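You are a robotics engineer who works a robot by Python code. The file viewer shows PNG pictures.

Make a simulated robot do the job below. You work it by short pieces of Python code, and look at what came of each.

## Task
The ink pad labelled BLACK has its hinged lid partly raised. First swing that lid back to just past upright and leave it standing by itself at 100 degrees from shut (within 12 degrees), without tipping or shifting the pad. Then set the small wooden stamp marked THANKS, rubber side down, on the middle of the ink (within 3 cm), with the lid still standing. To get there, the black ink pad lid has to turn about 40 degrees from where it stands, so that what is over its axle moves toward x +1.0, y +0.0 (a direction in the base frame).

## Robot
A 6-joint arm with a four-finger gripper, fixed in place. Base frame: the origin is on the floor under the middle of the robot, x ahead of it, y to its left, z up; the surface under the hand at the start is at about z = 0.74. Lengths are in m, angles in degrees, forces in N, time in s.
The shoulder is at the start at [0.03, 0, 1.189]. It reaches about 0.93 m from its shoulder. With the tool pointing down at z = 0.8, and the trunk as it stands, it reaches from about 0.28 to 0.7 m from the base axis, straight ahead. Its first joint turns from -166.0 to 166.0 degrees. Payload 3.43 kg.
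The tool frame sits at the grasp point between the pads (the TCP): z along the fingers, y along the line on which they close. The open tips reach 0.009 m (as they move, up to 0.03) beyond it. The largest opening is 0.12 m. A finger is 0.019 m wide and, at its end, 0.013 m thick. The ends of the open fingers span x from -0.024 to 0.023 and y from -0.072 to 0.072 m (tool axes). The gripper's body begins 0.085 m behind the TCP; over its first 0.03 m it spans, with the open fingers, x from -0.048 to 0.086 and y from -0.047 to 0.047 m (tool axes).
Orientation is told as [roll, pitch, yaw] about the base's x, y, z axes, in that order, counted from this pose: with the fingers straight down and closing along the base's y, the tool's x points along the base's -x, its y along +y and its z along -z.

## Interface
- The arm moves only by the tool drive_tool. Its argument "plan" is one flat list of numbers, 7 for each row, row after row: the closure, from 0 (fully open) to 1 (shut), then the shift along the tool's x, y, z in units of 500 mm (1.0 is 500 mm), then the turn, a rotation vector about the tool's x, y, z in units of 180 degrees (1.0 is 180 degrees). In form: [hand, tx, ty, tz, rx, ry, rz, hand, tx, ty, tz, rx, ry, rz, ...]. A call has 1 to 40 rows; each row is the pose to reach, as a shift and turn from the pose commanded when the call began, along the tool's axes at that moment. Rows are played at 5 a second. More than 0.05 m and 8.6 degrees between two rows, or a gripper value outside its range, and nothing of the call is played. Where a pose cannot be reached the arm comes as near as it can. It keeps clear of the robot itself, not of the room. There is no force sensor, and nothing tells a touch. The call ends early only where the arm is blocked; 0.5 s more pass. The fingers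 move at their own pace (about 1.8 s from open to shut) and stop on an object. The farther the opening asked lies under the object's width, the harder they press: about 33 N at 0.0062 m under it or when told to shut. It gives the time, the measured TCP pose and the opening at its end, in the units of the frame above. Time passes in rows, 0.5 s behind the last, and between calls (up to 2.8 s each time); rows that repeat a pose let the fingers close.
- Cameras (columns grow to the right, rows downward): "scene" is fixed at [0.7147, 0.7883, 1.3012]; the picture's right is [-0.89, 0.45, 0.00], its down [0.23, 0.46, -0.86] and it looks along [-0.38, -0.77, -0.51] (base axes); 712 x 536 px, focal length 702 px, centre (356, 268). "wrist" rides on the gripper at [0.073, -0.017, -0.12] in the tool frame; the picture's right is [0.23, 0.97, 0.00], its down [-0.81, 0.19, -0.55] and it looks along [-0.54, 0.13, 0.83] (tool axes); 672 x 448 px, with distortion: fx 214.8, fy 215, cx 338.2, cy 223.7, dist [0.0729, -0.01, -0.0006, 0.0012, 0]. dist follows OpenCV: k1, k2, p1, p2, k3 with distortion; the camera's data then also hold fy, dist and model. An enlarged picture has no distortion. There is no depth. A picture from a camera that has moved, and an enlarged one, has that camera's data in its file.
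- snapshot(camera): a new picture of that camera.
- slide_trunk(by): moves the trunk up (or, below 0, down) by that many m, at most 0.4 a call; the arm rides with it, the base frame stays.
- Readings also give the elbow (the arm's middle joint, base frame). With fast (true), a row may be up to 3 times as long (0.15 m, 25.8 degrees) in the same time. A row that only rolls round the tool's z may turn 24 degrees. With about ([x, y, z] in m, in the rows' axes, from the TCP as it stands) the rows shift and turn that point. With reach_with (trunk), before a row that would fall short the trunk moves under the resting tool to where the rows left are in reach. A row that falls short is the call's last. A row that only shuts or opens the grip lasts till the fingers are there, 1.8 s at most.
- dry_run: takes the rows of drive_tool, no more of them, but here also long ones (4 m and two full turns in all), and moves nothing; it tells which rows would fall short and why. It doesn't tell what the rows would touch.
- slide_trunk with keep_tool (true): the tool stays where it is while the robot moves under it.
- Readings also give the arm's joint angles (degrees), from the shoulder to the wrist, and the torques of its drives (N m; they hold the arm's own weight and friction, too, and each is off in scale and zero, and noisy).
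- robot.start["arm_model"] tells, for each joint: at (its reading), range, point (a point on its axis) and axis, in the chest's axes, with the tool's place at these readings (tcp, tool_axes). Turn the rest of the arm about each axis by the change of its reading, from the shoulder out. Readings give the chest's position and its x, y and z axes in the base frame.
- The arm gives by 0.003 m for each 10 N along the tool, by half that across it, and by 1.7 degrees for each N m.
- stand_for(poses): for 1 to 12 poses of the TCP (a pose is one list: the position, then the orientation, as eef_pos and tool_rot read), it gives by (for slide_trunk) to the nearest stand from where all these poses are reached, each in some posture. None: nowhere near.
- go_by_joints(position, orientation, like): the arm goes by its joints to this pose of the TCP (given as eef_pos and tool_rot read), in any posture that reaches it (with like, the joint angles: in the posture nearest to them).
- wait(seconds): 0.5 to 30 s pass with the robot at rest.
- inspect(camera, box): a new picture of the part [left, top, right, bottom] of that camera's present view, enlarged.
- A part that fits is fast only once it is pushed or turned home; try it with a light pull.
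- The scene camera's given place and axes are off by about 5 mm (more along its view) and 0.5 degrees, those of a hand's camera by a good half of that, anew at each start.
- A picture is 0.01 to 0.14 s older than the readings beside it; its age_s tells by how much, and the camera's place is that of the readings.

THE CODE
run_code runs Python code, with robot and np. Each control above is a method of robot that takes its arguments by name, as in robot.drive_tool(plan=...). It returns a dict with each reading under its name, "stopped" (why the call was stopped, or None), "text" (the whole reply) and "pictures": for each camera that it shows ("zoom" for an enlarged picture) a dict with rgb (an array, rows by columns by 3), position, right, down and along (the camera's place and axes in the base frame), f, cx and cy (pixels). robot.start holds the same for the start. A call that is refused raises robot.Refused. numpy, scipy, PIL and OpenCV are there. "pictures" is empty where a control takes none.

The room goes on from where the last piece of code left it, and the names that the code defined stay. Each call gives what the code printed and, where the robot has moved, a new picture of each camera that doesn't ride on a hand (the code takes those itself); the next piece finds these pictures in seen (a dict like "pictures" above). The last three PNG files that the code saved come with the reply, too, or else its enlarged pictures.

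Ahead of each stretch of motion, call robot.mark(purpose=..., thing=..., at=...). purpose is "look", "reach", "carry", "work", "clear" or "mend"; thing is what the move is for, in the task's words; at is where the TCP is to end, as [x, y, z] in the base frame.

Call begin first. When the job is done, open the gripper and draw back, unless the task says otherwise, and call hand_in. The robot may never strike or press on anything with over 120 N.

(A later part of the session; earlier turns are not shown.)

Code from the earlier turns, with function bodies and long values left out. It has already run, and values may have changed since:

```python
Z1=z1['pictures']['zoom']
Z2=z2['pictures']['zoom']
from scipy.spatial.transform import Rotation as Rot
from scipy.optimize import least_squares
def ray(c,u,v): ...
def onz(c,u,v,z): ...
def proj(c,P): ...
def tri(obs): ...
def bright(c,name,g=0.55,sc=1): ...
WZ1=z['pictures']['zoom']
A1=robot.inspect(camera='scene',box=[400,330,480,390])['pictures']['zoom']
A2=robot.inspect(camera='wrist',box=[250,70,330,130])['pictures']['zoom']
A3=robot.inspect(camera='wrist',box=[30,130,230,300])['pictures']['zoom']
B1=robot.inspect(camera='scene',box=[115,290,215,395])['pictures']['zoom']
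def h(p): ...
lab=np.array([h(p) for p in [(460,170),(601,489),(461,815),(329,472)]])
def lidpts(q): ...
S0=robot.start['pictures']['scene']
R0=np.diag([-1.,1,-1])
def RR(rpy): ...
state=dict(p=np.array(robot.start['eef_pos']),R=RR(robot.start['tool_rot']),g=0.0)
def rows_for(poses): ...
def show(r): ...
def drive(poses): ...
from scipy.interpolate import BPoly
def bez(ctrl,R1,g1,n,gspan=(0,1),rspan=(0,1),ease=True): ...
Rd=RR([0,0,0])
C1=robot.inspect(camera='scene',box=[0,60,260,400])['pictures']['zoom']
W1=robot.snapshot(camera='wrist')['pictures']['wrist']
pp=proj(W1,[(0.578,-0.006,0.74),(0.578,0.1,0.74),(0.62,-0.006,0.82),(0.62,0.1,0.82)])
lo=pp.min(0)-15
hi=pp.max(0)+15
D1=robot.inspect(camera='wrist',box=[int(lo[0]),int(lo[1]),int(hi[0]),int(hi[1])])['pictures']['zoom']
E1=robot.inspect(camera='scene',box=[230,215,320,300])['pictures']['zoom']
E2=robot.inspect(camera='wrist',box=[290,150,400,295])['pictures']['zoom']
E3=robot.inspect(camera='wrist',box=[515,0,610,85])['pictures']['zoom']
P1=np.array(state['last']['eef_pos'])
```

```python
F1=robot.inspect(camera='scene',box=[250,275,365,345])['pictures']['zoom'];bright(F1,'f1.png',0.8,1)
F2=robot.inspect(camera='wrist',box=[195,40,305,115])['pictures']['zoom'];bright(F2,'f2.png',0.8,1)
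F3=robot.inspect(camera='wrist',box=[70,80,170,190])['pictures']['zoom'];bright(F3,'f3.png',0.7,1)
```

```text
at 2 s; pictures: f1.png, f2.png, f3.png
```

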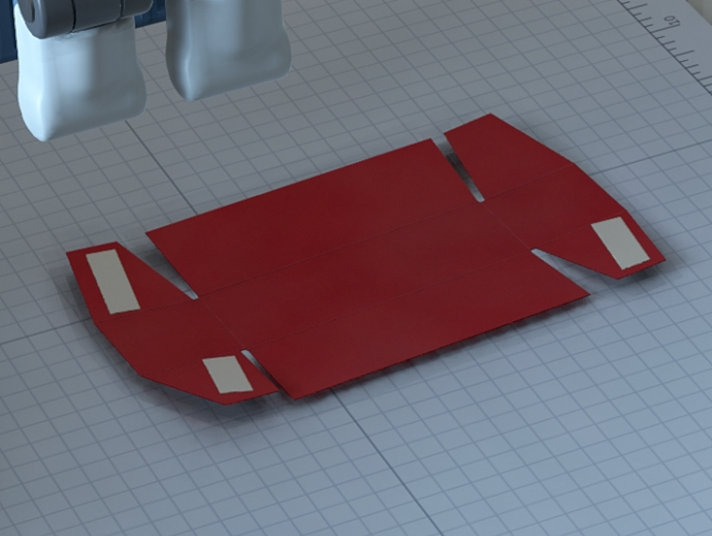

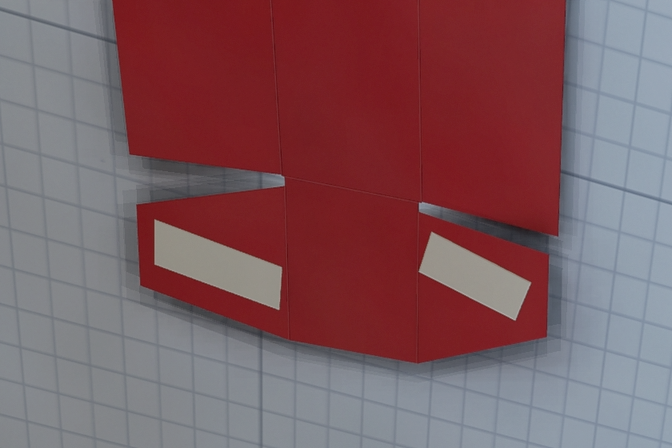

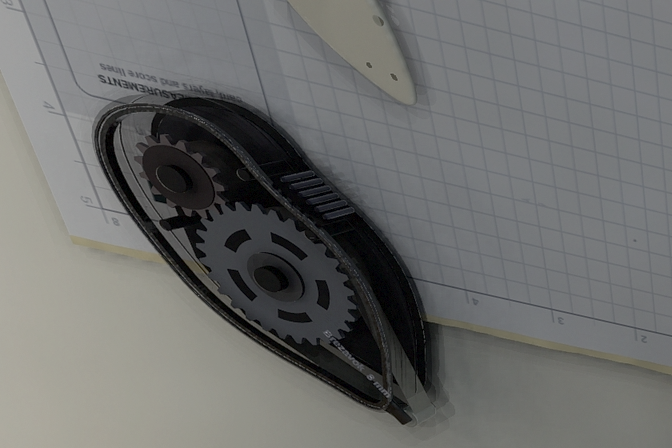

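```python
def hs(p,s): return ((p[0]+0.5)/s-0.5,(p[1]+0.5)/s-0.5)
def iswrist(c): return np.linalg.norm(np.array(c['position'])-S0['position'])>0.01
def corr(c,q):
    d=q[6:12] if iswrist(c) else q[:6]
    M=np.stack([c['right'],c['down'],c['along']],1)
    M2=M@Rot.from_rotvec(d[3:]).as_matrix()
    o=dict(c);o.update(position=np.array(c['position'])+M@d[:3],right=M2[:,0],down=M2[:,1],along=M2[:,2]);return o
tracks=[
 [(Z2,(272,131)),(WZ1,(243,208)),(E3,(275,125))],[(Z2,(431,156)),(WZ1,(321,151)),(E3,(456,5))],
 [(Z2,(233,311)),(WZ1,(332,334)),(E3,(314,378))],[(Z2,(402,338)),(WZ1,(408,283)),(E3,(479,278))],
 [(A1,(560,331)),(A2,(403,202))],[(A1,(414,302)),(A2,(325,265))],[(A1,(262,360)),(A2,(313,399))],
 [(F1,(87,255)),(F2,(155,264)),(A3,(385,104))],[(F1,(114,250)),(F2,(155,220)),(A3,(387,95))],[(F1,(140,308)),(F2,(282,267)),(A3,(421,104))],[(F1,(110,314)),(F2,(279,310)),(A3,(421,113))],
 [(F1,(146,233)),(F2,(130,154))],[(F1,(295,399)),(F2,(559,236))],
 [(Z1,(350,26)),(A3,(225,197)),(F3,(266,279))],[(Z1,(537,75)),(A3,(271,133)),(F3,(412,104))],
 [(B1,h((1062,476))),(D1,h((625,76)))],[(B1,h((1172,693))),(D1,h((944,150)))],
 [(Z2,(232,420)),(E3,(224,373))],
]
tool_obs=[(E1,hs((280,590),1.5),(-0.0235,-0.009)),(E2,h((758,132)),(0.0235,0.009)),(E2,h((698,341)),(-0.0045,0.009)),(E2,h((600,92)),(0.0235,-0.009))]
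X0=np.array([tri([(c,*p) for c,p in t])[0] for t in tracks])
R1=RR([0.1,-0.1,0])
def res(v):
    q=v[:12];zt_=v[12];X=v[13:].reshape(-1,3);o=[]
    for t,x in zip(tracks,X):
        for c,p in t:
            o+=list((proj(corr(c,q),x)[0]-p)/c['f']/(0.002 if iswrist(c) else 0.0005))
    for c,p,xy in tool_obs:
        o+=list((proj(corr(c,q),P1+R1@np.r_[xy,zt_])[0]-p)/c['f']/(0.005 if iswrist(c) else 0.0015))
    o+=list(q/np.array([.004,.004,.007,.007,.007,.007,.002,.002,.003,.004,.004,.004]))
    return np.array(o)
sol=least_squares(res,np.r_[np.zeros(12),0.028,X0.ravel()],loss='soft_l1')
Q=sol.x[:12];print(Q,sol.x[12],np.abs(sol.fun).max(),np.sqrt((sol.fun**2).mean()));XX=sol.x[13:].reshape(-1,3);print(XX)
print('stamp',XX[:4].mean(0),np.degrees(np.arctan2(*(XX[2]+XX[3]-XX[0]-XX[1])[[1,0]])))
```

```text
[ 0.0048  0.0019 -0.0054 -0.0024  0.0005  0.0158 -0.0012 -0.0002 -0.001
 -0.002   0.0035 -0.0071] 0.028968279952155125 6.230377935599219 0.7745132984015568
[[ 0.3457  0.3016  0.7622]
 [ 0.3257  0.3194  0.7622]
 [ 0.3752  0.335   0.7625]
 [ 0.355   0.3527  0.7624]
 [ 0.2854  0.2372  0.7402]
 [ 0.3006  0.2231  0.7411]
 [ 0.3268  0.224   0.7414]
 [ 0.462   0.0023  0.7459]
 [ 0.4554  0.0025  0.745 ]
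 [ 0.4576  0.0238  0.7429]
 [ 0.4646  0.0234  0.7433]
 [ 0.4462 -0.0016  0.7445]
 [ 0.4405  0.0729  0.7433]
 [ 0.5635 -0.127   0.7578]
 [ 0.5079 -0.0866  0.7424]
 [ 0.5612  0.0194  0.7414]
 [ 0.5618  0.0703  0.7411]
 [ 0.3745  0.3353  0.738 ]]
stamp [0.3504 0.3272 0.7623] 48.62047847963604
at 2 s; pictures: none, as the robot has not moved
```

```python
print(np.round(sol.fun,1))
cB1=corr(B1,Q);cD1=corr(D1,Q);zt=0.738
for nm,pts,z in [('bottom near',[(570,1015),(1060,868)],zt),('top near',[(560,963),(1050,818)],zt+.008),('top front',[(915,420),(1090,765)],zt+.008),('top far',[(715,425),(850,392)],zt+.008),('ink near',[(620,885),(975,780)],zt+.012),('ink front',[(865,445),(1005,730)],zt+.012),('ink far',[(690,445),(800,417)],zt+.012)]:
    print(nm,[onz(cB1,*h(p),z) for p in pts])
for nm,pts,z in [('top front',[(510,153),(1010,265)],zt+.008),('top far',[(455,190),(470,470)],zt+.008),('top back',[(520,513),(915,588)],zt+.008),('ink front',[(545,215),(965,303)],zt+.012),('ink far',[(497,245),(506,450)],zt+.012),('ink back',[(560,497),(920,568)],zt+.012)]:
    print('W',nm,[onz(cD1,*h(p),z) for p in pts])
print('skirt far end',tri([(cB1,*h((546,69))),(cD1,*h((310,563)))]))
print('skirt far root',tri([(cB1,*h((520,65))),(cD1,*h((307,585)))]))
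for a in [0.037,0.0375,0.038]:
    r=least_squares(lambda q:(proj(cB1,lidpts(np.r_[q[:5],a,q[5]]))-lab).ravel(),[0.63,0.04,0.79,0,1.0,0.025])
    print(a,r.x[:3],np.degrees(r.x[3:5]),r.x[5],np.abs(r.fun).max())
def ony(c,u,v,y):
    p,d=ray(c,u,v); return p+d*(y-p[1])/d[1]
for nm,p in dict(sk_top_in=(707,505),sk_top_root=(678,494),sk_bot_in=(526,920),sk_bot_root=(498,914)).items(): print(nm,ony(cB1,*h(p),0.0965))
for nm,p in dict(fs_end=(712,424),fs_end2=(712,436),fs_root=(684,420)).items(): print(nm,ony(cB1,*h(p),0.0915))
for nm,p in dict(a=(285,546),b=(283,572),c=(459,519),d=(458,540)).items(): print('W side skirt',nm,ony(cD1,*h(p),0.0005))
```

```text
[-0.1  0.   0.1  0.1  0.  -0.1 -0.3  0.2  0.2  0.4  0.  -0.3  0.8 -0.2
 -0.3 -0.2 -0.3  0.6 -0.1  0.1 -0.2 -0.2  0.2  0.1  0.2  0.1 -0.2  0.1
  0.1  0.  -0.2  0.1 -0.3 -0.1  0.5 -0.3 -0.2 -0.2 -0.3 -0.4  1.6  0.3
  0.2  0.2  0.2  0.2 -0.9 -0.   0.1 -0.  -0.1  0.1  0.1 -0.1 -0.  -0.1
 -0.3 -0.1  0.7  0.2 -0.2 -0.   0.1 -0.1  0.1  0.  -0.1  0.1 -0.4 -0.2
 -6.2  0.5  2.1 -0.8  0.1  0.2  0.4  0.7 -0.4 -0.2  0.   0.  -0.   0.
  0.   0.  -0.   0.  -0.2  0.1  0.1 -0.2  1.  -0.1 -0.2  0.  -0.8 -0.3
  0.7  0.5  1.2  0.5 -0.8 -0.3  0.1  2.3 -0.6 -0.1 -0.3 -0.5  0.9 -1.8]
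bottom near [array([0.643 , 0.0924, 0.738 ]), array([0.5833, 0.0933, 0.738 ])]
top near [array([0.6429, 0.0924, 0.746 ]), array([0.5836, 0.0934, 0.746 ])]
top front [array([0.5761, 0.0044, 0.746 ]), array([0.5763, 0.0857, 0.746 ])]
top far [array([ 0.5998, -0.007 ,  0.746 ]), array([ 0.582 , -0.0059,  0.746 ])]
ink near [array([0.6338, 0.0865, 0.75  ]), array([0.5906, 0.087 , 0.75  ])]
ink front [array([0.5843, 0.0124, 0.75  ]), array([0.5846, 0.0792, 0.75  ])]
ink far [array([0.6046, 0.0016, 0.75  ]), array([0.5903, 0.0023, 0.75  ])]
W top front [array([0.5769, 0.0029, 0.746 ]), array([0.5776, 0.0838, 0.746 ])]
W top far [array([ 0.5858, -0.0061,  0.746 ]), array([ 0.6419, -0.0063,  0.746 ])]
W top back [array([0.6494, 0.0021, 0.746 ]), array([0.6491, 0.0736, 0.746 ])]
W ink front [array([0.5846, 0.0098, 0.75  ]), array([0.5843, 0.0778, 0.75  ])]
W ink far [array([0.592, 0.002, 0.75 ]), array([0.6329, 0.0019, 0.75  ])]
W ink back [array([0.6409, 0.0109, 0.75  ]), array([0.6411, 0.0748, 0.75  ])]
skirt far end (array([0.6134, 0.001 , 0.8114]), [np.float64(0.00045331063749571156), np.float64(0.00045331063749556194)])
skirt far root (array([0.6163, 0.001 , 0.8129]), [np.float64(0.0004016842416047386), np.float64(0.0004016842416046501)])
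0.037 [0.6399 0.0646 0.7976] [-0.0646 59.6687] 0.022154321886854914 0.9504487195208213
0.0375 [0.6389 0.0547 0.7908] [-0.0646 59.6687] 0.022453704616418563 0.9504487339876988
0.038 [0.6379 0.0449 0.784 ] [-0.0646 59.6687] 0.022753087369655364 0.9504486129235801
sk_top_in [0.6169 0.0965 0.8072]
sk_top_root [0.6199 0.0965 0.8099]
sk_bot_in [0.6461 0.0965 0.7569]
sk_bot_root [0.649  0.0965 0.759 ]
fs_end [0.614  0.0915 0.8145]
fs_end2 [0.6142 0.0915 0.8129]
fs_root [0.617  0.0915 0.8161]
W side skirt a [0.607  0.0005 0.8167]
W side skirt b [0.6107 0.0005 0.818 ]
W side skirt c [0.6374 0.0005 0.7659]
W side skirt d [0.6413 0.0005 0.7667]
at 2 s; pictures: none, as the robot has not moved
```

```python
HX,HZ,RAD,YC=0.6493,0.748,0.0726,0.0437
def arc(th):
    t=np.radians(th)
    return np.array([HX-RAD*np.cos(t)-0.0235,YC,HZ+RAD*np.sin(t)+0.015+0.003*(th-60)/40])
pre=arc(60)+np.array([-0.008,0,-0.003])
robot.mark(purpose='reach',thing='black ink pad lid',at=[float(x) for x in pre])
drive(bez([(0.52,0.09,0.87),(0.545,YC,0.815),pre],Rd,0.85,9))
robot.mark(purpose='work',thing='black ink pad lid',at=[float(x) for x in arc(70)])
drive([(0.85,p,Rd) for p in [arc(60)+np.array([-0.004,0,-0.0015]),arc(60),arc(62.5),arc(65),arc(67.5),arc(70)]])
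G1=robot.inspect(camera='scene',box=[115,290,215,395])['pictures']['zoom'];bright(G1,'g1.png',0.5,2)
G2=robot.inspect(camera='wrist',box=[240,130,440,300])['pictures']['zoom'];bright(G2,'g2.png',0.55,1.5)
```

```text
max step 0.026984908328001062
{'stopped': None, 'time': 4.6, 'eef_pos': [0.5816, 0.0443, 0.8214], 'tool_rot': [0.0, -0.1, 0.0], 'gripper_width': 0.018, 'joint angles': [-4.5, 63.7, 0.0, 80.6, 0.1, 35.6, 4.4], 'joint torques': [0.72, -20.46, 0.37, -6.75, -0.04, -0.14, 0.03], 'chest position': [0.001, -0.0003, 1.1881]}
{'stopped': None, 'time': 6.2, 'eef_pos': [0.6014, 0.0439, 0.8318], 'tool_rot': [-0.1, -0.3, 0.1], 'gripper_width': 0.018, 'joint angles': [-4.4, 64.5, 0.0, 75.9, 0.0, 39.4, 4.4], 'joint torques': [0.59, -20.53, 0.39, -7.52, 0.01, 0.13, 0.01], 'chest position': [0.0011, -0.0002, 1.188]}
at 6 s; pictures: scene, g1.png, g2.png
```

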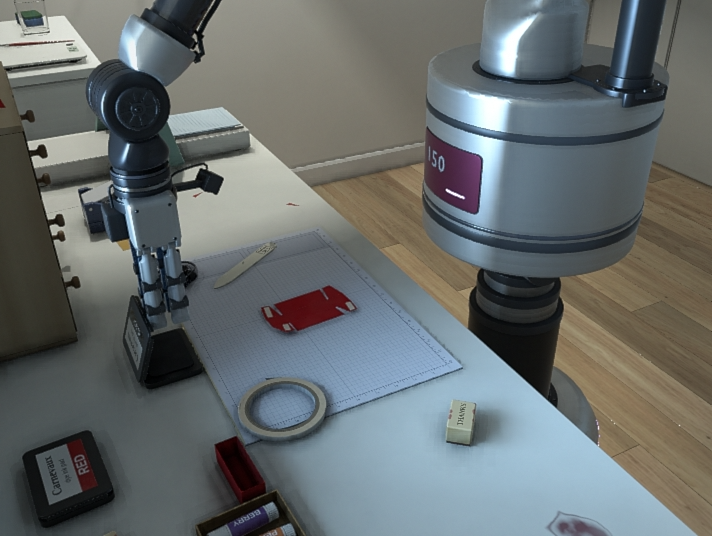

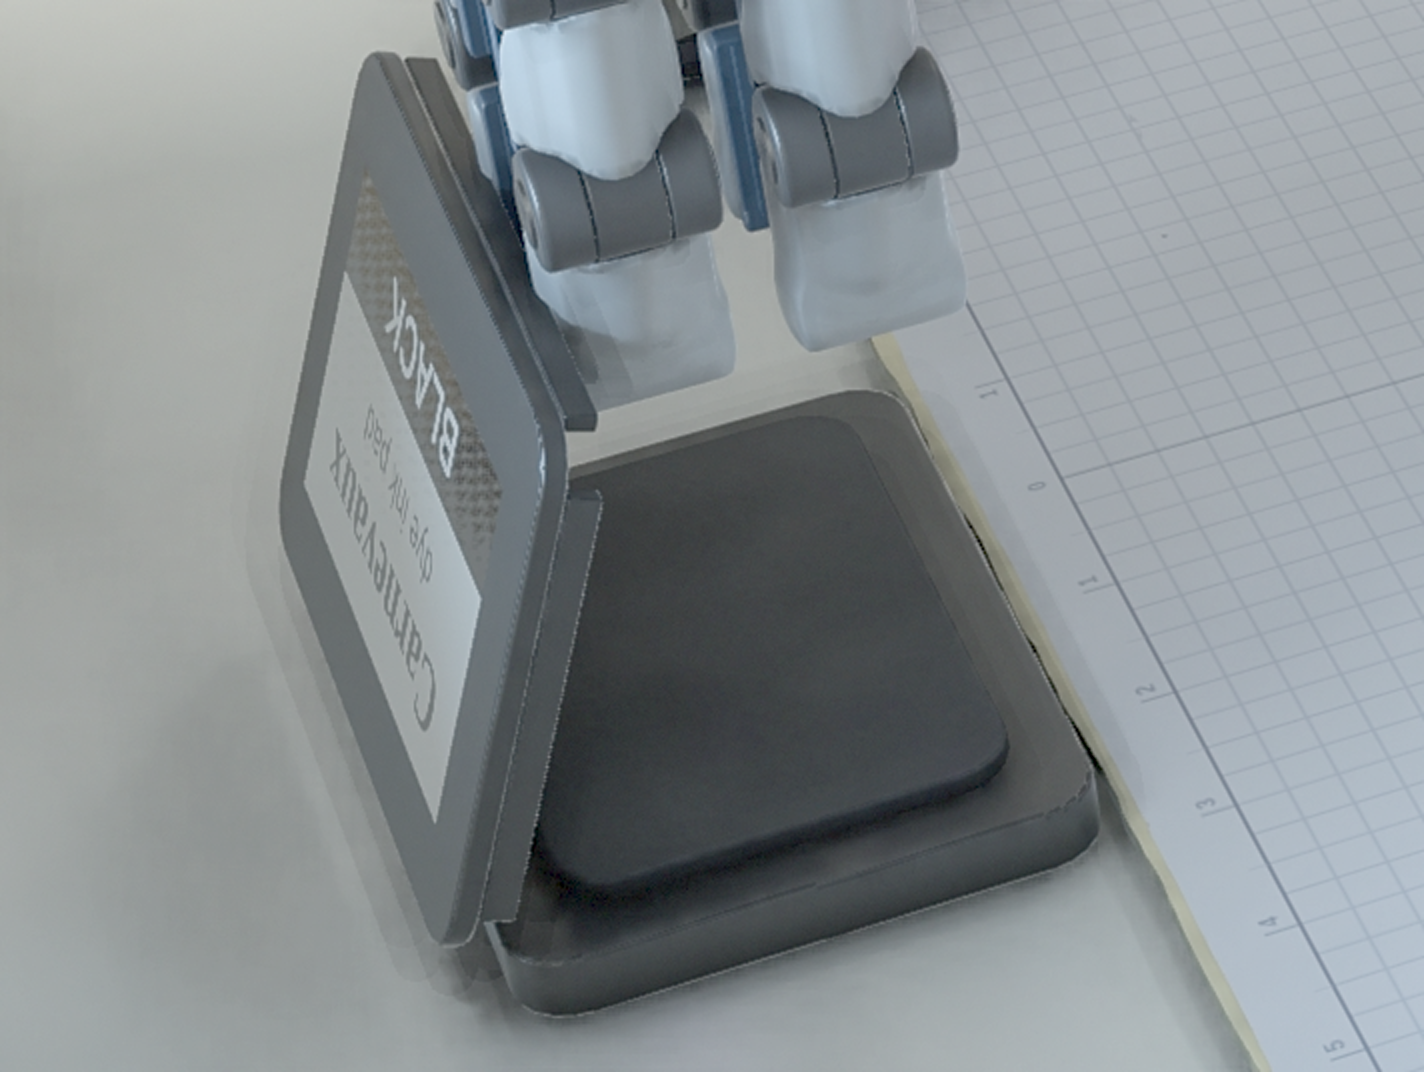

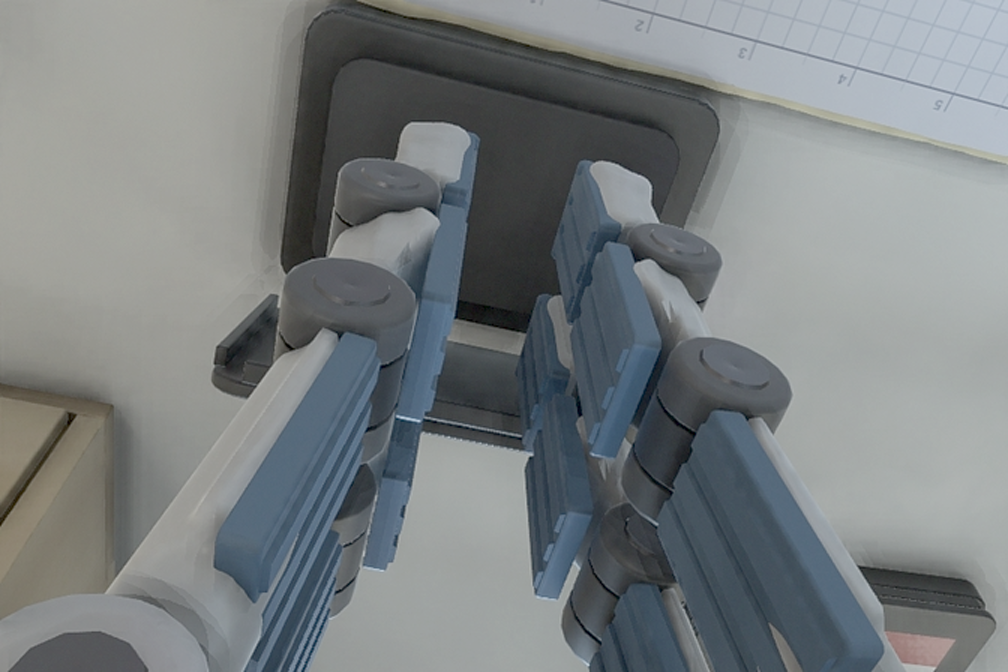

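```python
cG1=corr(G1,Q)
lab2=np.array([h(p) for p in [(366,172),(504,492),(436,823),(304,480)]])
r=least_squares(lambda q:(proj(cG1,lidpts(np.r_[q[:5],0.038,q[5]]))-lab2).ravel(),[0.63,0.04,0.79,0,1.2,0.025])
print(r.x[:3],np.degrees(r.x[3:5]),r.x[5],np.abs(r.fun).max())
def ang(P): return np.degrees(np.arctan2(P[2]-HZ,-(P[0]-HX))),np.hypot(P[2]-HZ,P[0]-HX)
for c,p in [(cB1,(712,424)),(cG1,(596,416))]:
    P=ony(c,*h(p),0.0865);print(P,ang(P))
for c,p in [(cB1,(546,69)),(cG1,(437,60))]:
    P=ony(c,*h(p),0.001);print(P,ang(P))
```

```text
[0.6448 0.0436 0.7847] [ 0.1353 70.4015] 0.022660124093728612 1.0086444791843263
[0.6133 0.0865 0.8111] (np.float64(60.26546942165089), np.float64(0.07264075126665533))
[0.6259 0.0865 0.8166] (np.float64(71.1385000034124), np.float64(0.07244349135281773))
[0.6131 0.001  0.8109] (np.float64(60.089505909856996), np.float64(0.07259105201010675))
[0.6258 0.001  0.8162] (np.float64(70.95672141349328), np.float64(0.07214596921063933))
at 6 s; pictures: none, as the robot has not moved
```

```python
robot.mark(purpose='work',thing='black ink pad lid',at=[float(x) for x in arc(99.3)])
drive([(0.85,arc(t),Rd) for t in [72,75,78.5,82,85.5,89,92.5,95.5,98,99.3]])
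G3=robot.inspect(camera='scene',box=[95,290,215,395])['pictures']['zoom'];bright(G3,'g3.png',0.5,2)
G4=robot.inspect(camera='wrist',box=[240,80,440,290])['pictures']['zoom'];bright(G4,'g4.png',0.55,1.5)
```

```text
{'stopped': None, 'time': 8.4, 'eef_pos': [0.6379, 0.0454, 0.8357], 'tool_rot': [-0.1, -0.3, 0.1], 'gripper_width': 0.018, 'joint angles': [-4.2, 69.1, 0.0, 63.7, 0.0, 47.0, 4.1], 'joint torques': [1.01, -21.34, 0.4, -7.88, 0.04, -0.03, -0.03], 'chest position': [0.001, -0.0002, 1.1881]}
at 8 s; pictures: scene, g3.png, g4.png
```

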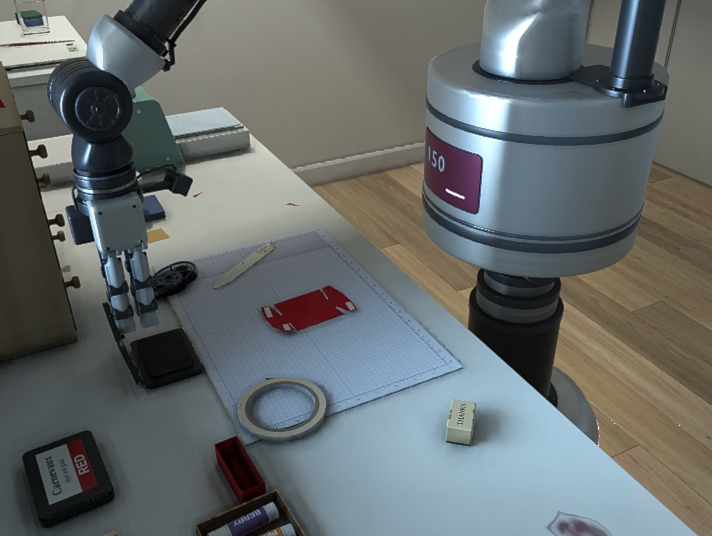

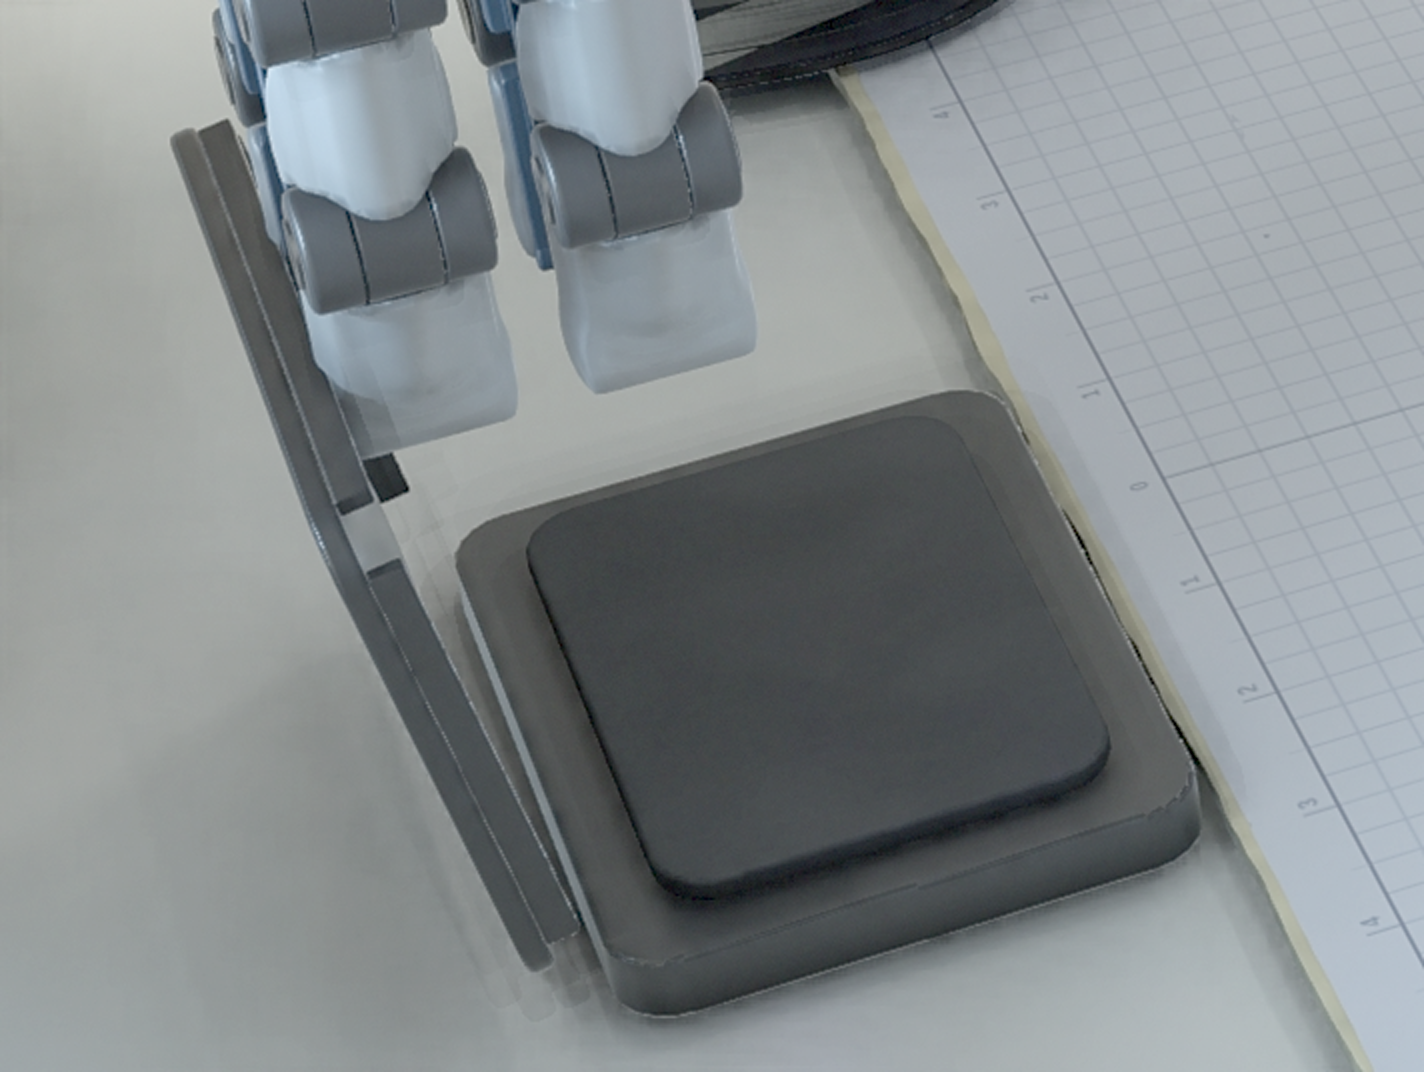

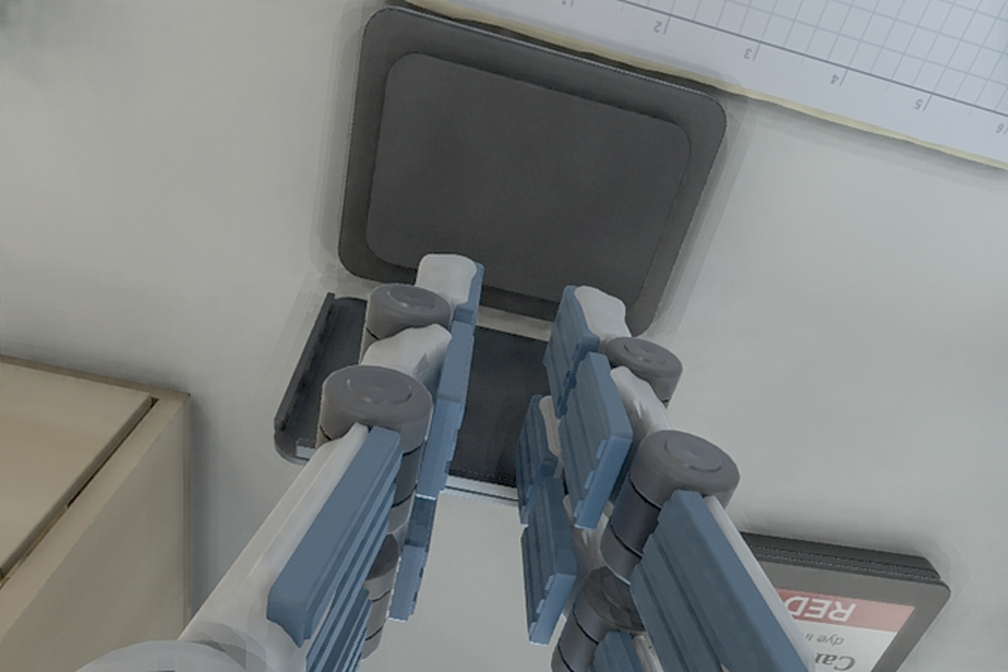

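```python
cG3=corr(G3,Q);cG4=corr(G4,Q)
for p,y in [((369,496),0.0865),((229,120),0.001)]:
    P=ony(cG3,*h(p),y);print(P,ang(P))
a=ony(cG3,*h((400,561)),0.0925);b=ony(cG3,*h((580,930)),0.0925);print(a,b,np.degrees(np.arctan2(a[2]-b[2],-(a[0]-b[0]))))
for nm,pts in [('front',[(440,58),(660,112)]),('back',[(420,274),(600,305)]),('-y',[(384,90),(368,220)]),('+y',[(688,160),(645,275)])]:
    print(nm,[onz(cG4,*hs(p,1.5),0.750) for p in pts])
for nm,pts in [('front',[(970,450),(1105,725)]),('back',[(535,585),(650,850)]),('-y',[(580,503),(890,418)]),('+y',[(730,883),(1070,781)])]:
    print(nm,[onz(cG3,*h(p),0.750) for p in pts])
Rs=RR([0,0,48.6])
print(robot.dry_run(plan=rows_for([(0.55,(0.3504,0.3272,0.82),Rs),(0.55,(0.3504,0.3272,0.772),Rs)]))['text'])
```

```text
[0.6629 0.0865 0.8181] (np.float64(100.97188126261355), np.float64(0.07139097279886321))
[0.6629 0.001  0.8189] (np.float64(100.8459106963801), np.float64(0.07222479747667959))
[0.6616 0.0925 0.8125] [0.6512 0.0925 0.7544] 100.16976045735625
front [array([0.5812, 0.0154, 0.75  ]), array([0.5794, 0.0748, 0.75  ])]
back [array([0.6385, 0.0206, 0.75  ]), array([0.6348, 0.0765, 0.75  ])]
-y [array([0.592 , 0.0026, 0.75  ]), array([0.6264, 0.0032, 0.75  ])]
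+y [array([0.5889, 0.0866, 0.75  ]), array([0.6224, 0.0866, 0.75  ])]
front [array([0.5843, 0.0137, 0.75  ]), array([0.5846, 0.0781, 0.75  ])]
back [array([0.6409, 0.0161, 0.75  ]), array([0.6399, 0.0758, 0.75  ])]
-y [array([0.632 , 0.0013, 0.75  ]), array([0.5917, 0.0017, 0.75  ])]
+y [array([0.6328, 0.0865, 0.75  ]), array([0.5914, 0.0868, 0.75  ])]
every row is in reach
at 8 s; pictures: scene
```

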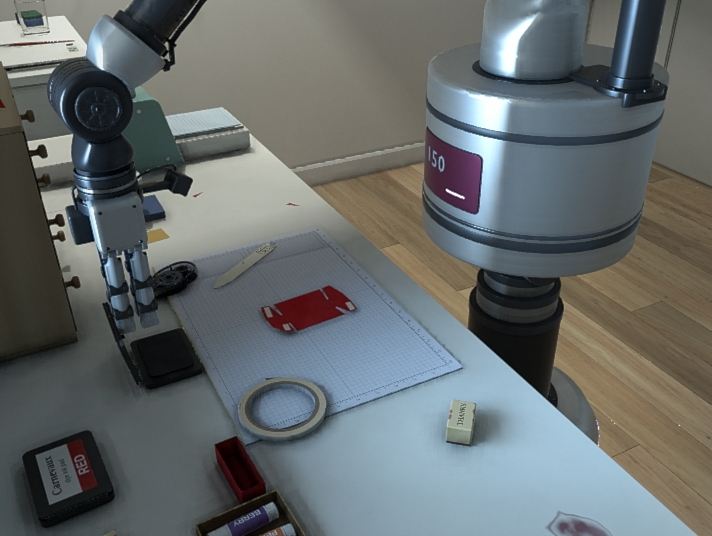

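```python
SP=np.array([0.3504,0.3272,0.812])
robot.mark(purpose='reach',thing='THANKS stamp',at=[float(x) for x in SP])
drive(bez([(0.53,0.045,0.85),(0.36,0.31,0.90),SP],Rs,0.55,14,gspan=(0.2,0.8),rspan=(0.1,0.92)))
H1=robot.inspect(camera='scene',box=[95,290,215,395])['pictures']['zoom'];bright(H1,'h1.png',0.5,1)
H2=robot.inspect(camera='scene',box=[400,340,520,460])['pictures']['zoom'];bright(H2,'h2.png',0.9,1.5)
H3=robot.inspect(camera='wrist',box=[250,110,430,280])['pictures']['zoom'];bright(H3,'h3.png',0.8,1.5)
```

```text
max step 0.0438594268543106
{'stopped': None, 'time': 11.6, 'eef_pos': [0.3504, 0.3286, 0.8096], 'tool_rot': [0.0, -0.1, 48.5], 'gripper_width': 0.0532, 'joint angles': [-45.7, 56.5, 0.0, 104.1, 0.0, 19.3, -2.9], 'joint torques': [1.42, -17.7, 0.18, -4.28, 0.09, -0.1, -0.06], 'chest position': [0.001, -0.0001, 1.188]}
at 12 s; pictures: scene, h1.png, h2.png, h3.png
```

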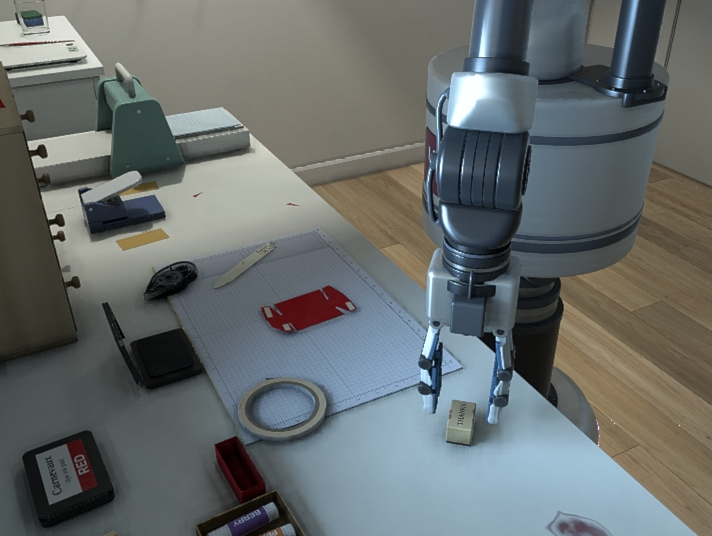

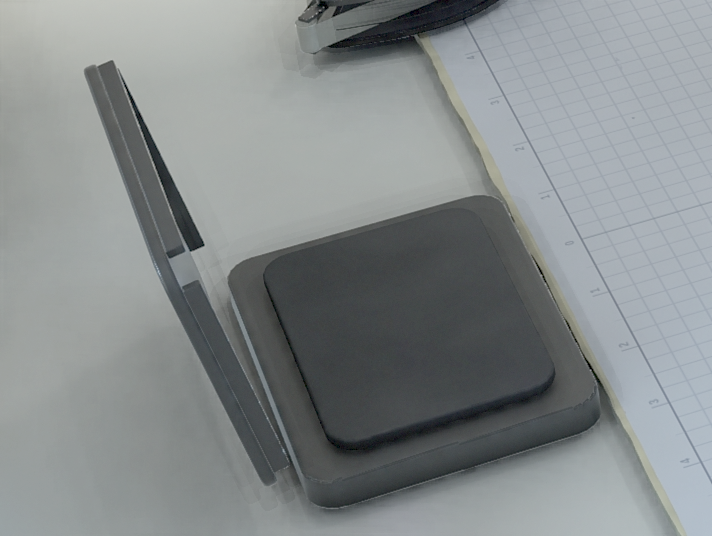

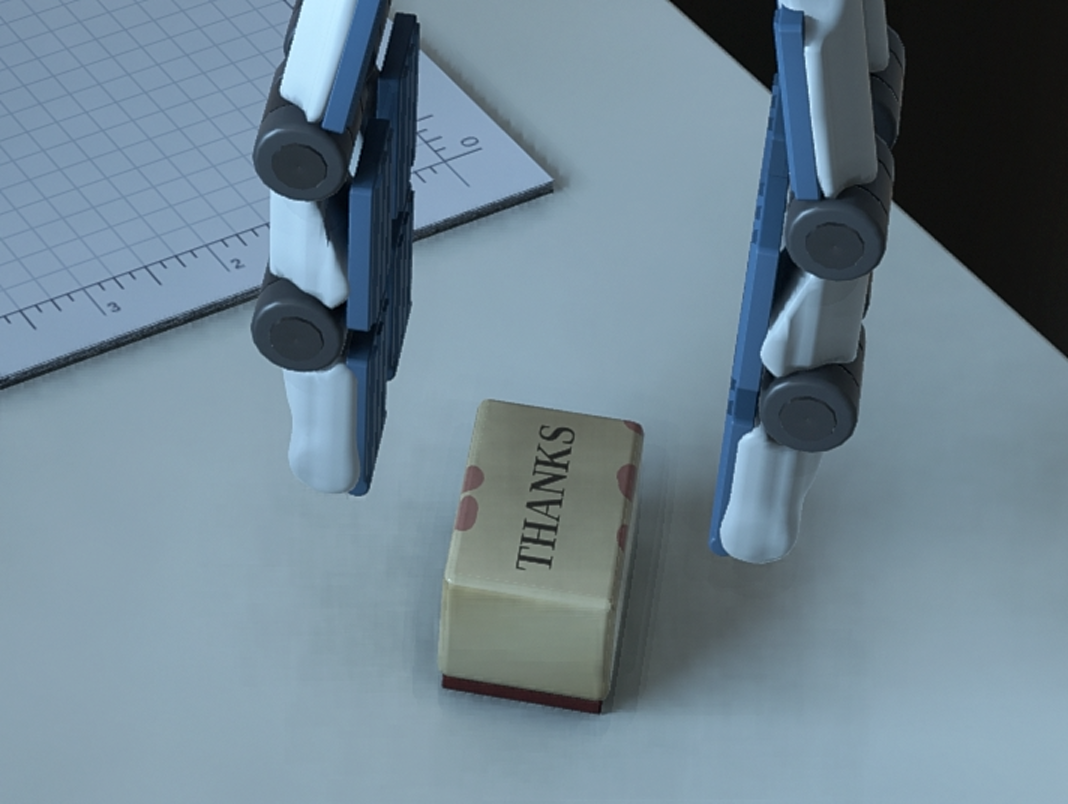

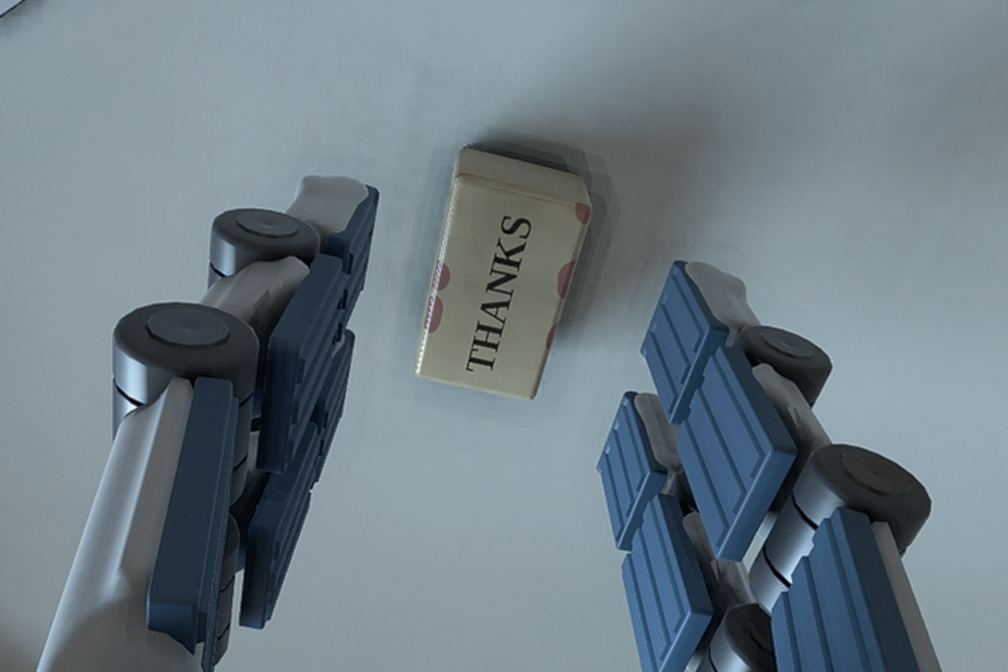

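```python
cH3=corr(H3,Q);cH2=corr(H2,Q)
Pm=np.array(state['last']['eef_pos']);Rm=RR(state['last']['tool_rot'])
cs=[]
for a,b in [((454,174),(483,400)),((593,207),(645,424)),((416,376),(444,582)),((535,400),(612,607))]:
    X,e=tri([(cH3,*hs(a,1.5)),(cH2,*hs(b,1.5))]);cs.append(X);print(X,np.round(e,4),Rm.T@(X-Pm),Rm.T@(onz(cH3,*hs(a,1.5),0.7623)-Pm))
print(np.mean(cs,0))
# fingertips in the scene picture
for xy,p in [((-0.0235,-0.0266),(365,496)),((-0.0235,0.0266),(711,552))]:
    for z in (0.026,0.029): print(z,(proj(cH2,Pm+Rm@np.r_[xy,z])[0]+.5)*1.5-.5,p)
```

```text
[0.3454 0.301  0.7615] [0. 0.] [ 0.0241 -0.0146  0.0481] [ 0.0243 -0.0146  0.0473]
[0.3244 0.3191 0.7617] [0.0004 0.0004] [0.0244 0.0132 0.0478] [0.0246 0.0135 0.0473]
[0.3752 0.3355 0.7621] [0.0007 0.0007] [-0.0215 -0.014   0.0475] [-0.0213 -0.0133  0.0473]
[0.3545 0.353  0.7624] [0.0009 0.0009] [-0.0209  0.0131  0.0472] [-0.0209  0.014   0.0473]
[0.3499 0.3271 0.7619]
0.026 [374.9504 477.6195] (365, 496)
0.029 [374.0911 491.7548] (365, 496)
0.026 [711.434  532.6068] (711, 552)
0.029 [709.8611 546.8517] (711, 552)
at 12 s; pictures: none, as the robot has not moved
```

```python
GP=state['p']+Rs@np.array([0.0012,-0.0003,0.036])
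robot.mark(purpose='reach',thing='THANKS stamp',at=[float(x) for x in GP])
ps=bez([GP],Rs,0.62,5)
ps+=[(0.72,GP,Rs),(0.82,GP,Rs),(0.82,GP,Rs)]
r=drive(ps)
I2=robot.inspect(camera='scene',box=[400,350,520,470])['pictures']['zoom'];bright(I2,'i2.png',0.9,1.5)
I3=robot.inspect(camera='wrist',box=[250,130,430,300])['pictures']['zoom'];bright(I3,'i3.png',0.8,1.5)
```

```text
max step 0.010149444540381998
{'stopped': None, 'time': 14.4, 'eef_pos': [0.3494, 0.3259, 0.7751], 'tool_rot': [0.0, -0.1, 48.5], 'gripper_width': 0.028, 'joint angles': [-45.6, 61.4, 0.0, 102.0, 0.1, 16.6, -3.1], 'joint torques': [1.22, -17.96, 0.38, -3.6, 0.05, -0.05, -0.03], 'chest position': [0.001, -0.0002, 1.188]}
at 14 s; pictures: scene, i2.png, i3.png
```

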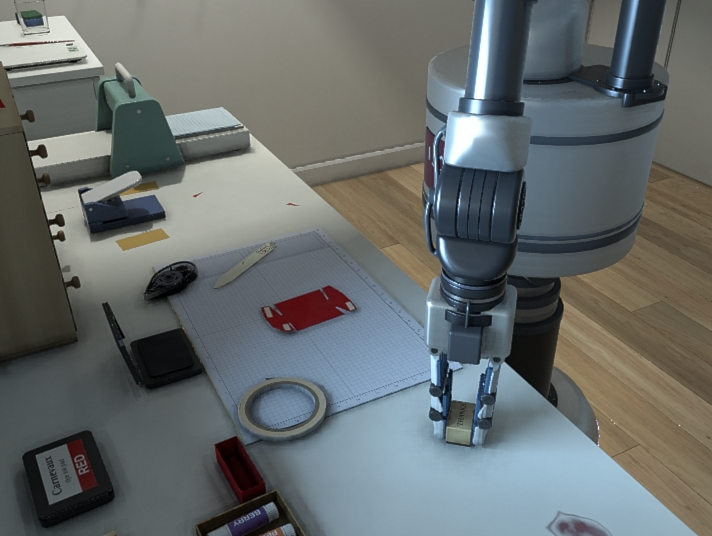

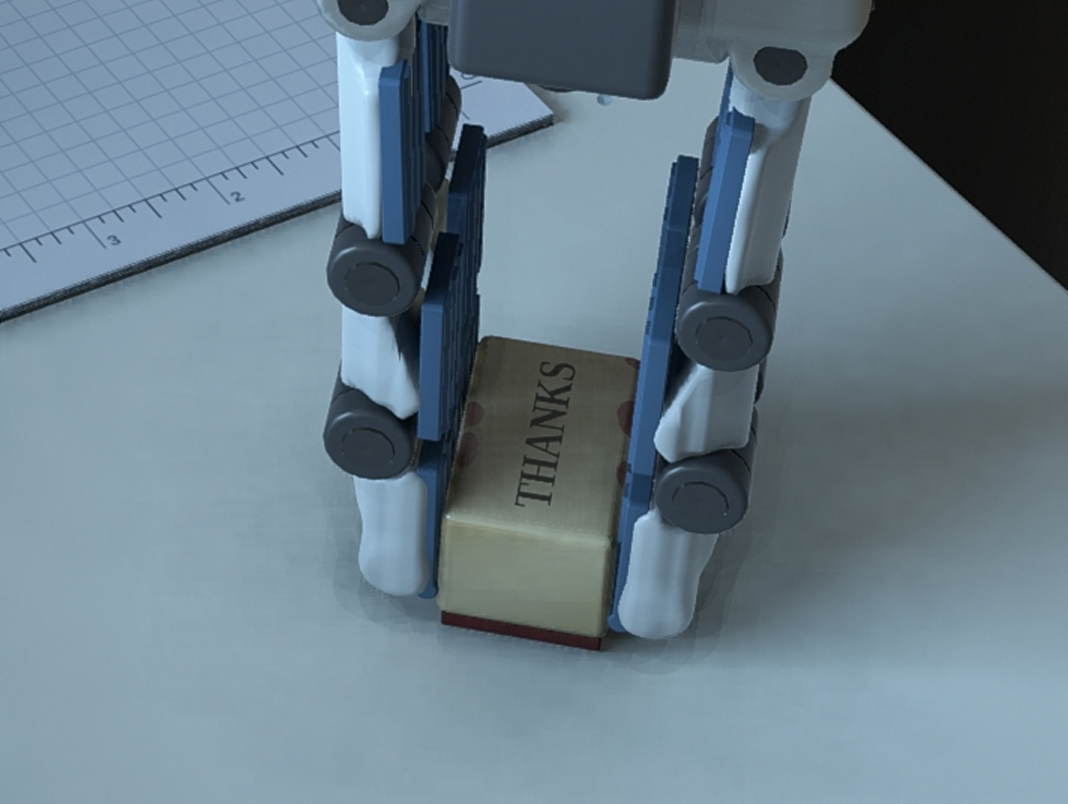

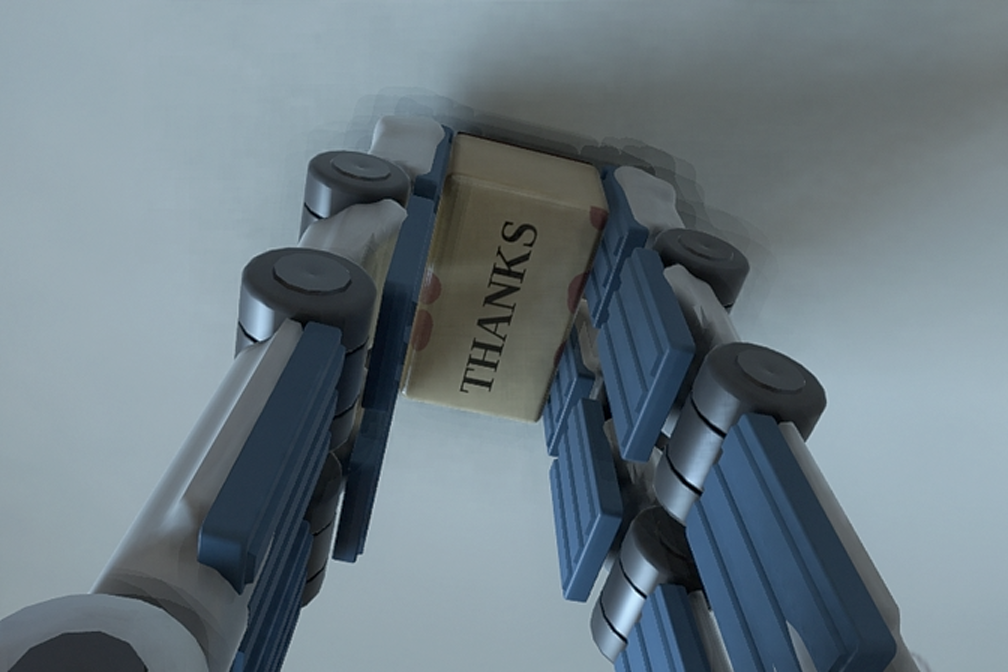

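```python
AP=np.array([0.6115,0.0440,0.802])
robot.mark(purpose='carry',thing='THANKS stamp',at=[0.6115,0.044,0.788])
drive(bez([(0.35,0.325,0.89),(0.60,0.05,0.89),AP],Rd,0.82,16,rspan=(0.1,0.8)))
J2=robot.inspect(camera='scene',box=[95,290,215,395])['pictures']['zoom'];bright(J2,'j2.png',0.55,2)
J3=robot.inspect(camera='wrist',box=[230,110,450,300])['pictures']['zoom'];bright(J3,'j3.png',0.6,1.5)
```

```text
max step 0.03935912125859734
{'stopped': None, 'time': 18.1, 'eef_pos': [0.6111, 0.0441, 0.8021], 'tool_rot': [0.0, 0.2, 0.2], 'gripper_width': 0.028, 'joint angles': [-4.4, 69.8, 0.0, 70.3, 0.0, 40.0, 4.2], 'joint torques': [1.56, -21.34, 0.36, -7.42, 0.0, -0.07, -0.09], 'chest position': [0.0009, -0.0002, 1.1881]}
at 18 s; pictures: scene, j2.png, j3.png
```

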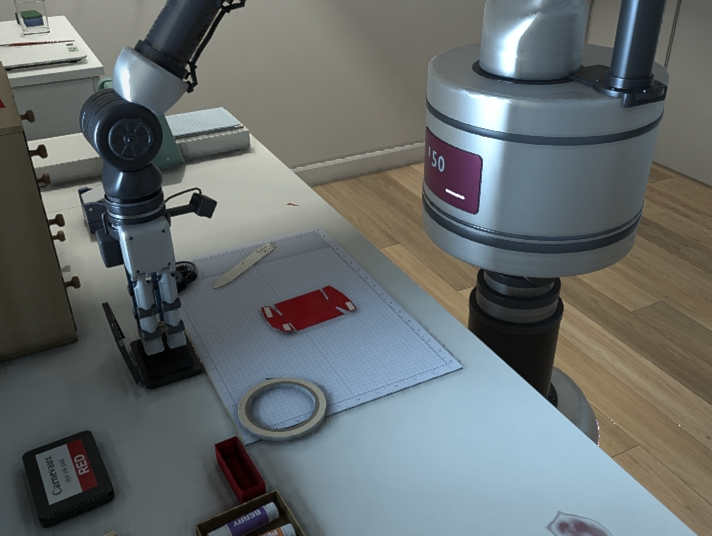

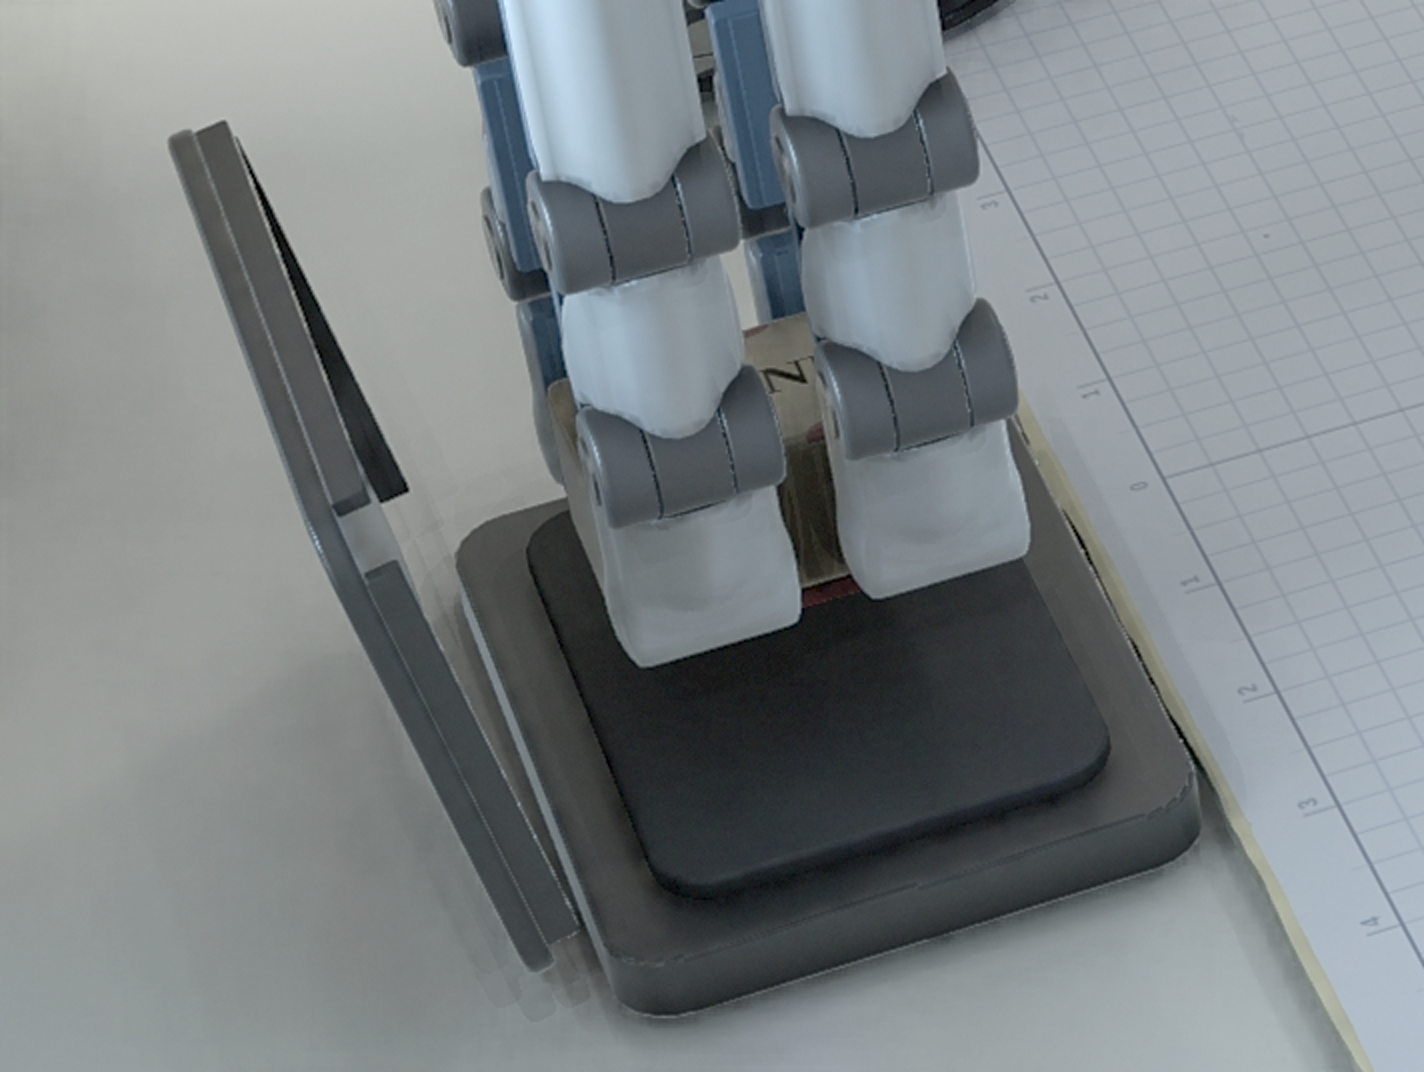

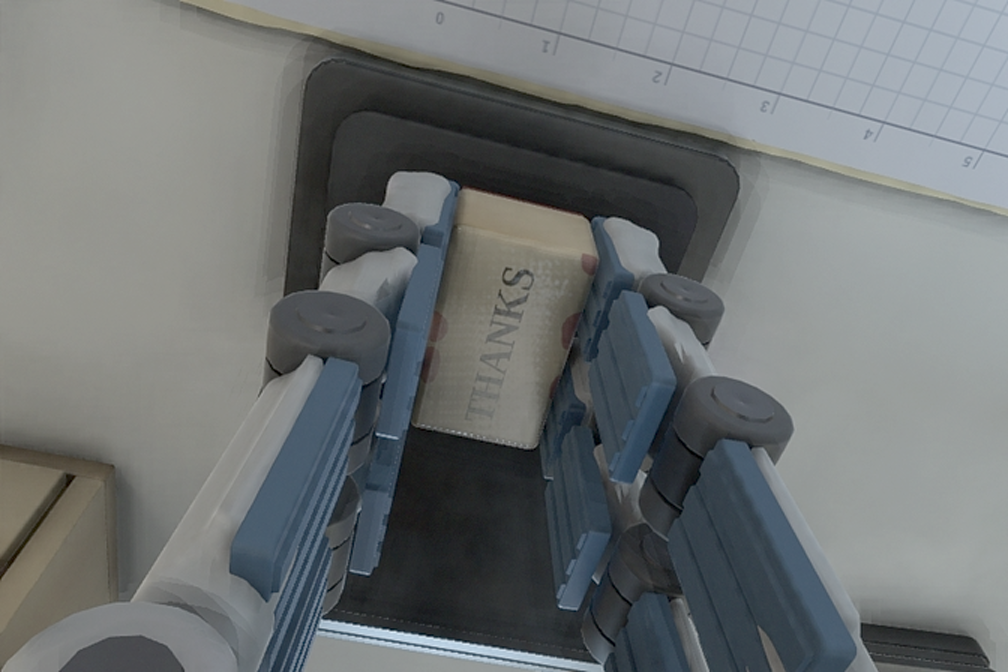

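```python
cJ2=corr(J2,Q);cJ3=corr(J3,Q)
print('rubber edge',ony(cJ2,*h((830,600)),0.0441+0.0128))
print('ink front',[onz(cJ3,*hs(p,1.5),0.750) for p in [(385,114),(660,181)]],'sides',onz(cJ3,*hs((330,165),1.5),0.75),onz(cJ3,*hs((696,220),1.5),0.75))
print('lid',ang(ony(cJ2,*h((226,121)),0.001)))
```

```text
rubber edge [0.6112 0.0569 0.7646]
ink front [array([0.5813, 0.0129, 0.75  ]), array([0.5806, 0.0751, 0.75  ])] sides [0.595  0.0029 0.75  ] [0.5872 0.0864 0.75  ]
lid (np.float64(101.13403505361907), np.float64(0.07226255391764515))
at 18 s; pictures: none, as the robot has not moved
```

```python
PP=np.array([0.6115,0.0440,0.7872])
robot.mark(purpose='carry',thing='THANKS stamp',at=[float(x) for x in PP])
drive(bez([PP],Rd,0.82,5))
K2=robot.inspect(camera='scene',box=[95,290,215,395])['pictures']['zoom'];bright(K2,'k2.png',0.55,2)
```

```text
max step 0.004170088637562075
{'stopped': None, 'time': 19.3, 'eef_pos': [0.6117, 0.0445, 0.7877], 'tool_rot': [0.0, 0.1, 0.2], 'gripper_width': 0.028, 'joint angles': [-4.4, 71.9, 0.0, 68.5, 0.0, 39.6, 4.2], 'joint torques': [0.89, -18.73, 0.34, -6.46, 0.07, -0.33, -0.02], 'chest position': [0.0006, -0.0002, 1.1881]}
at 19 s; pictures: scene, k2.png
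```

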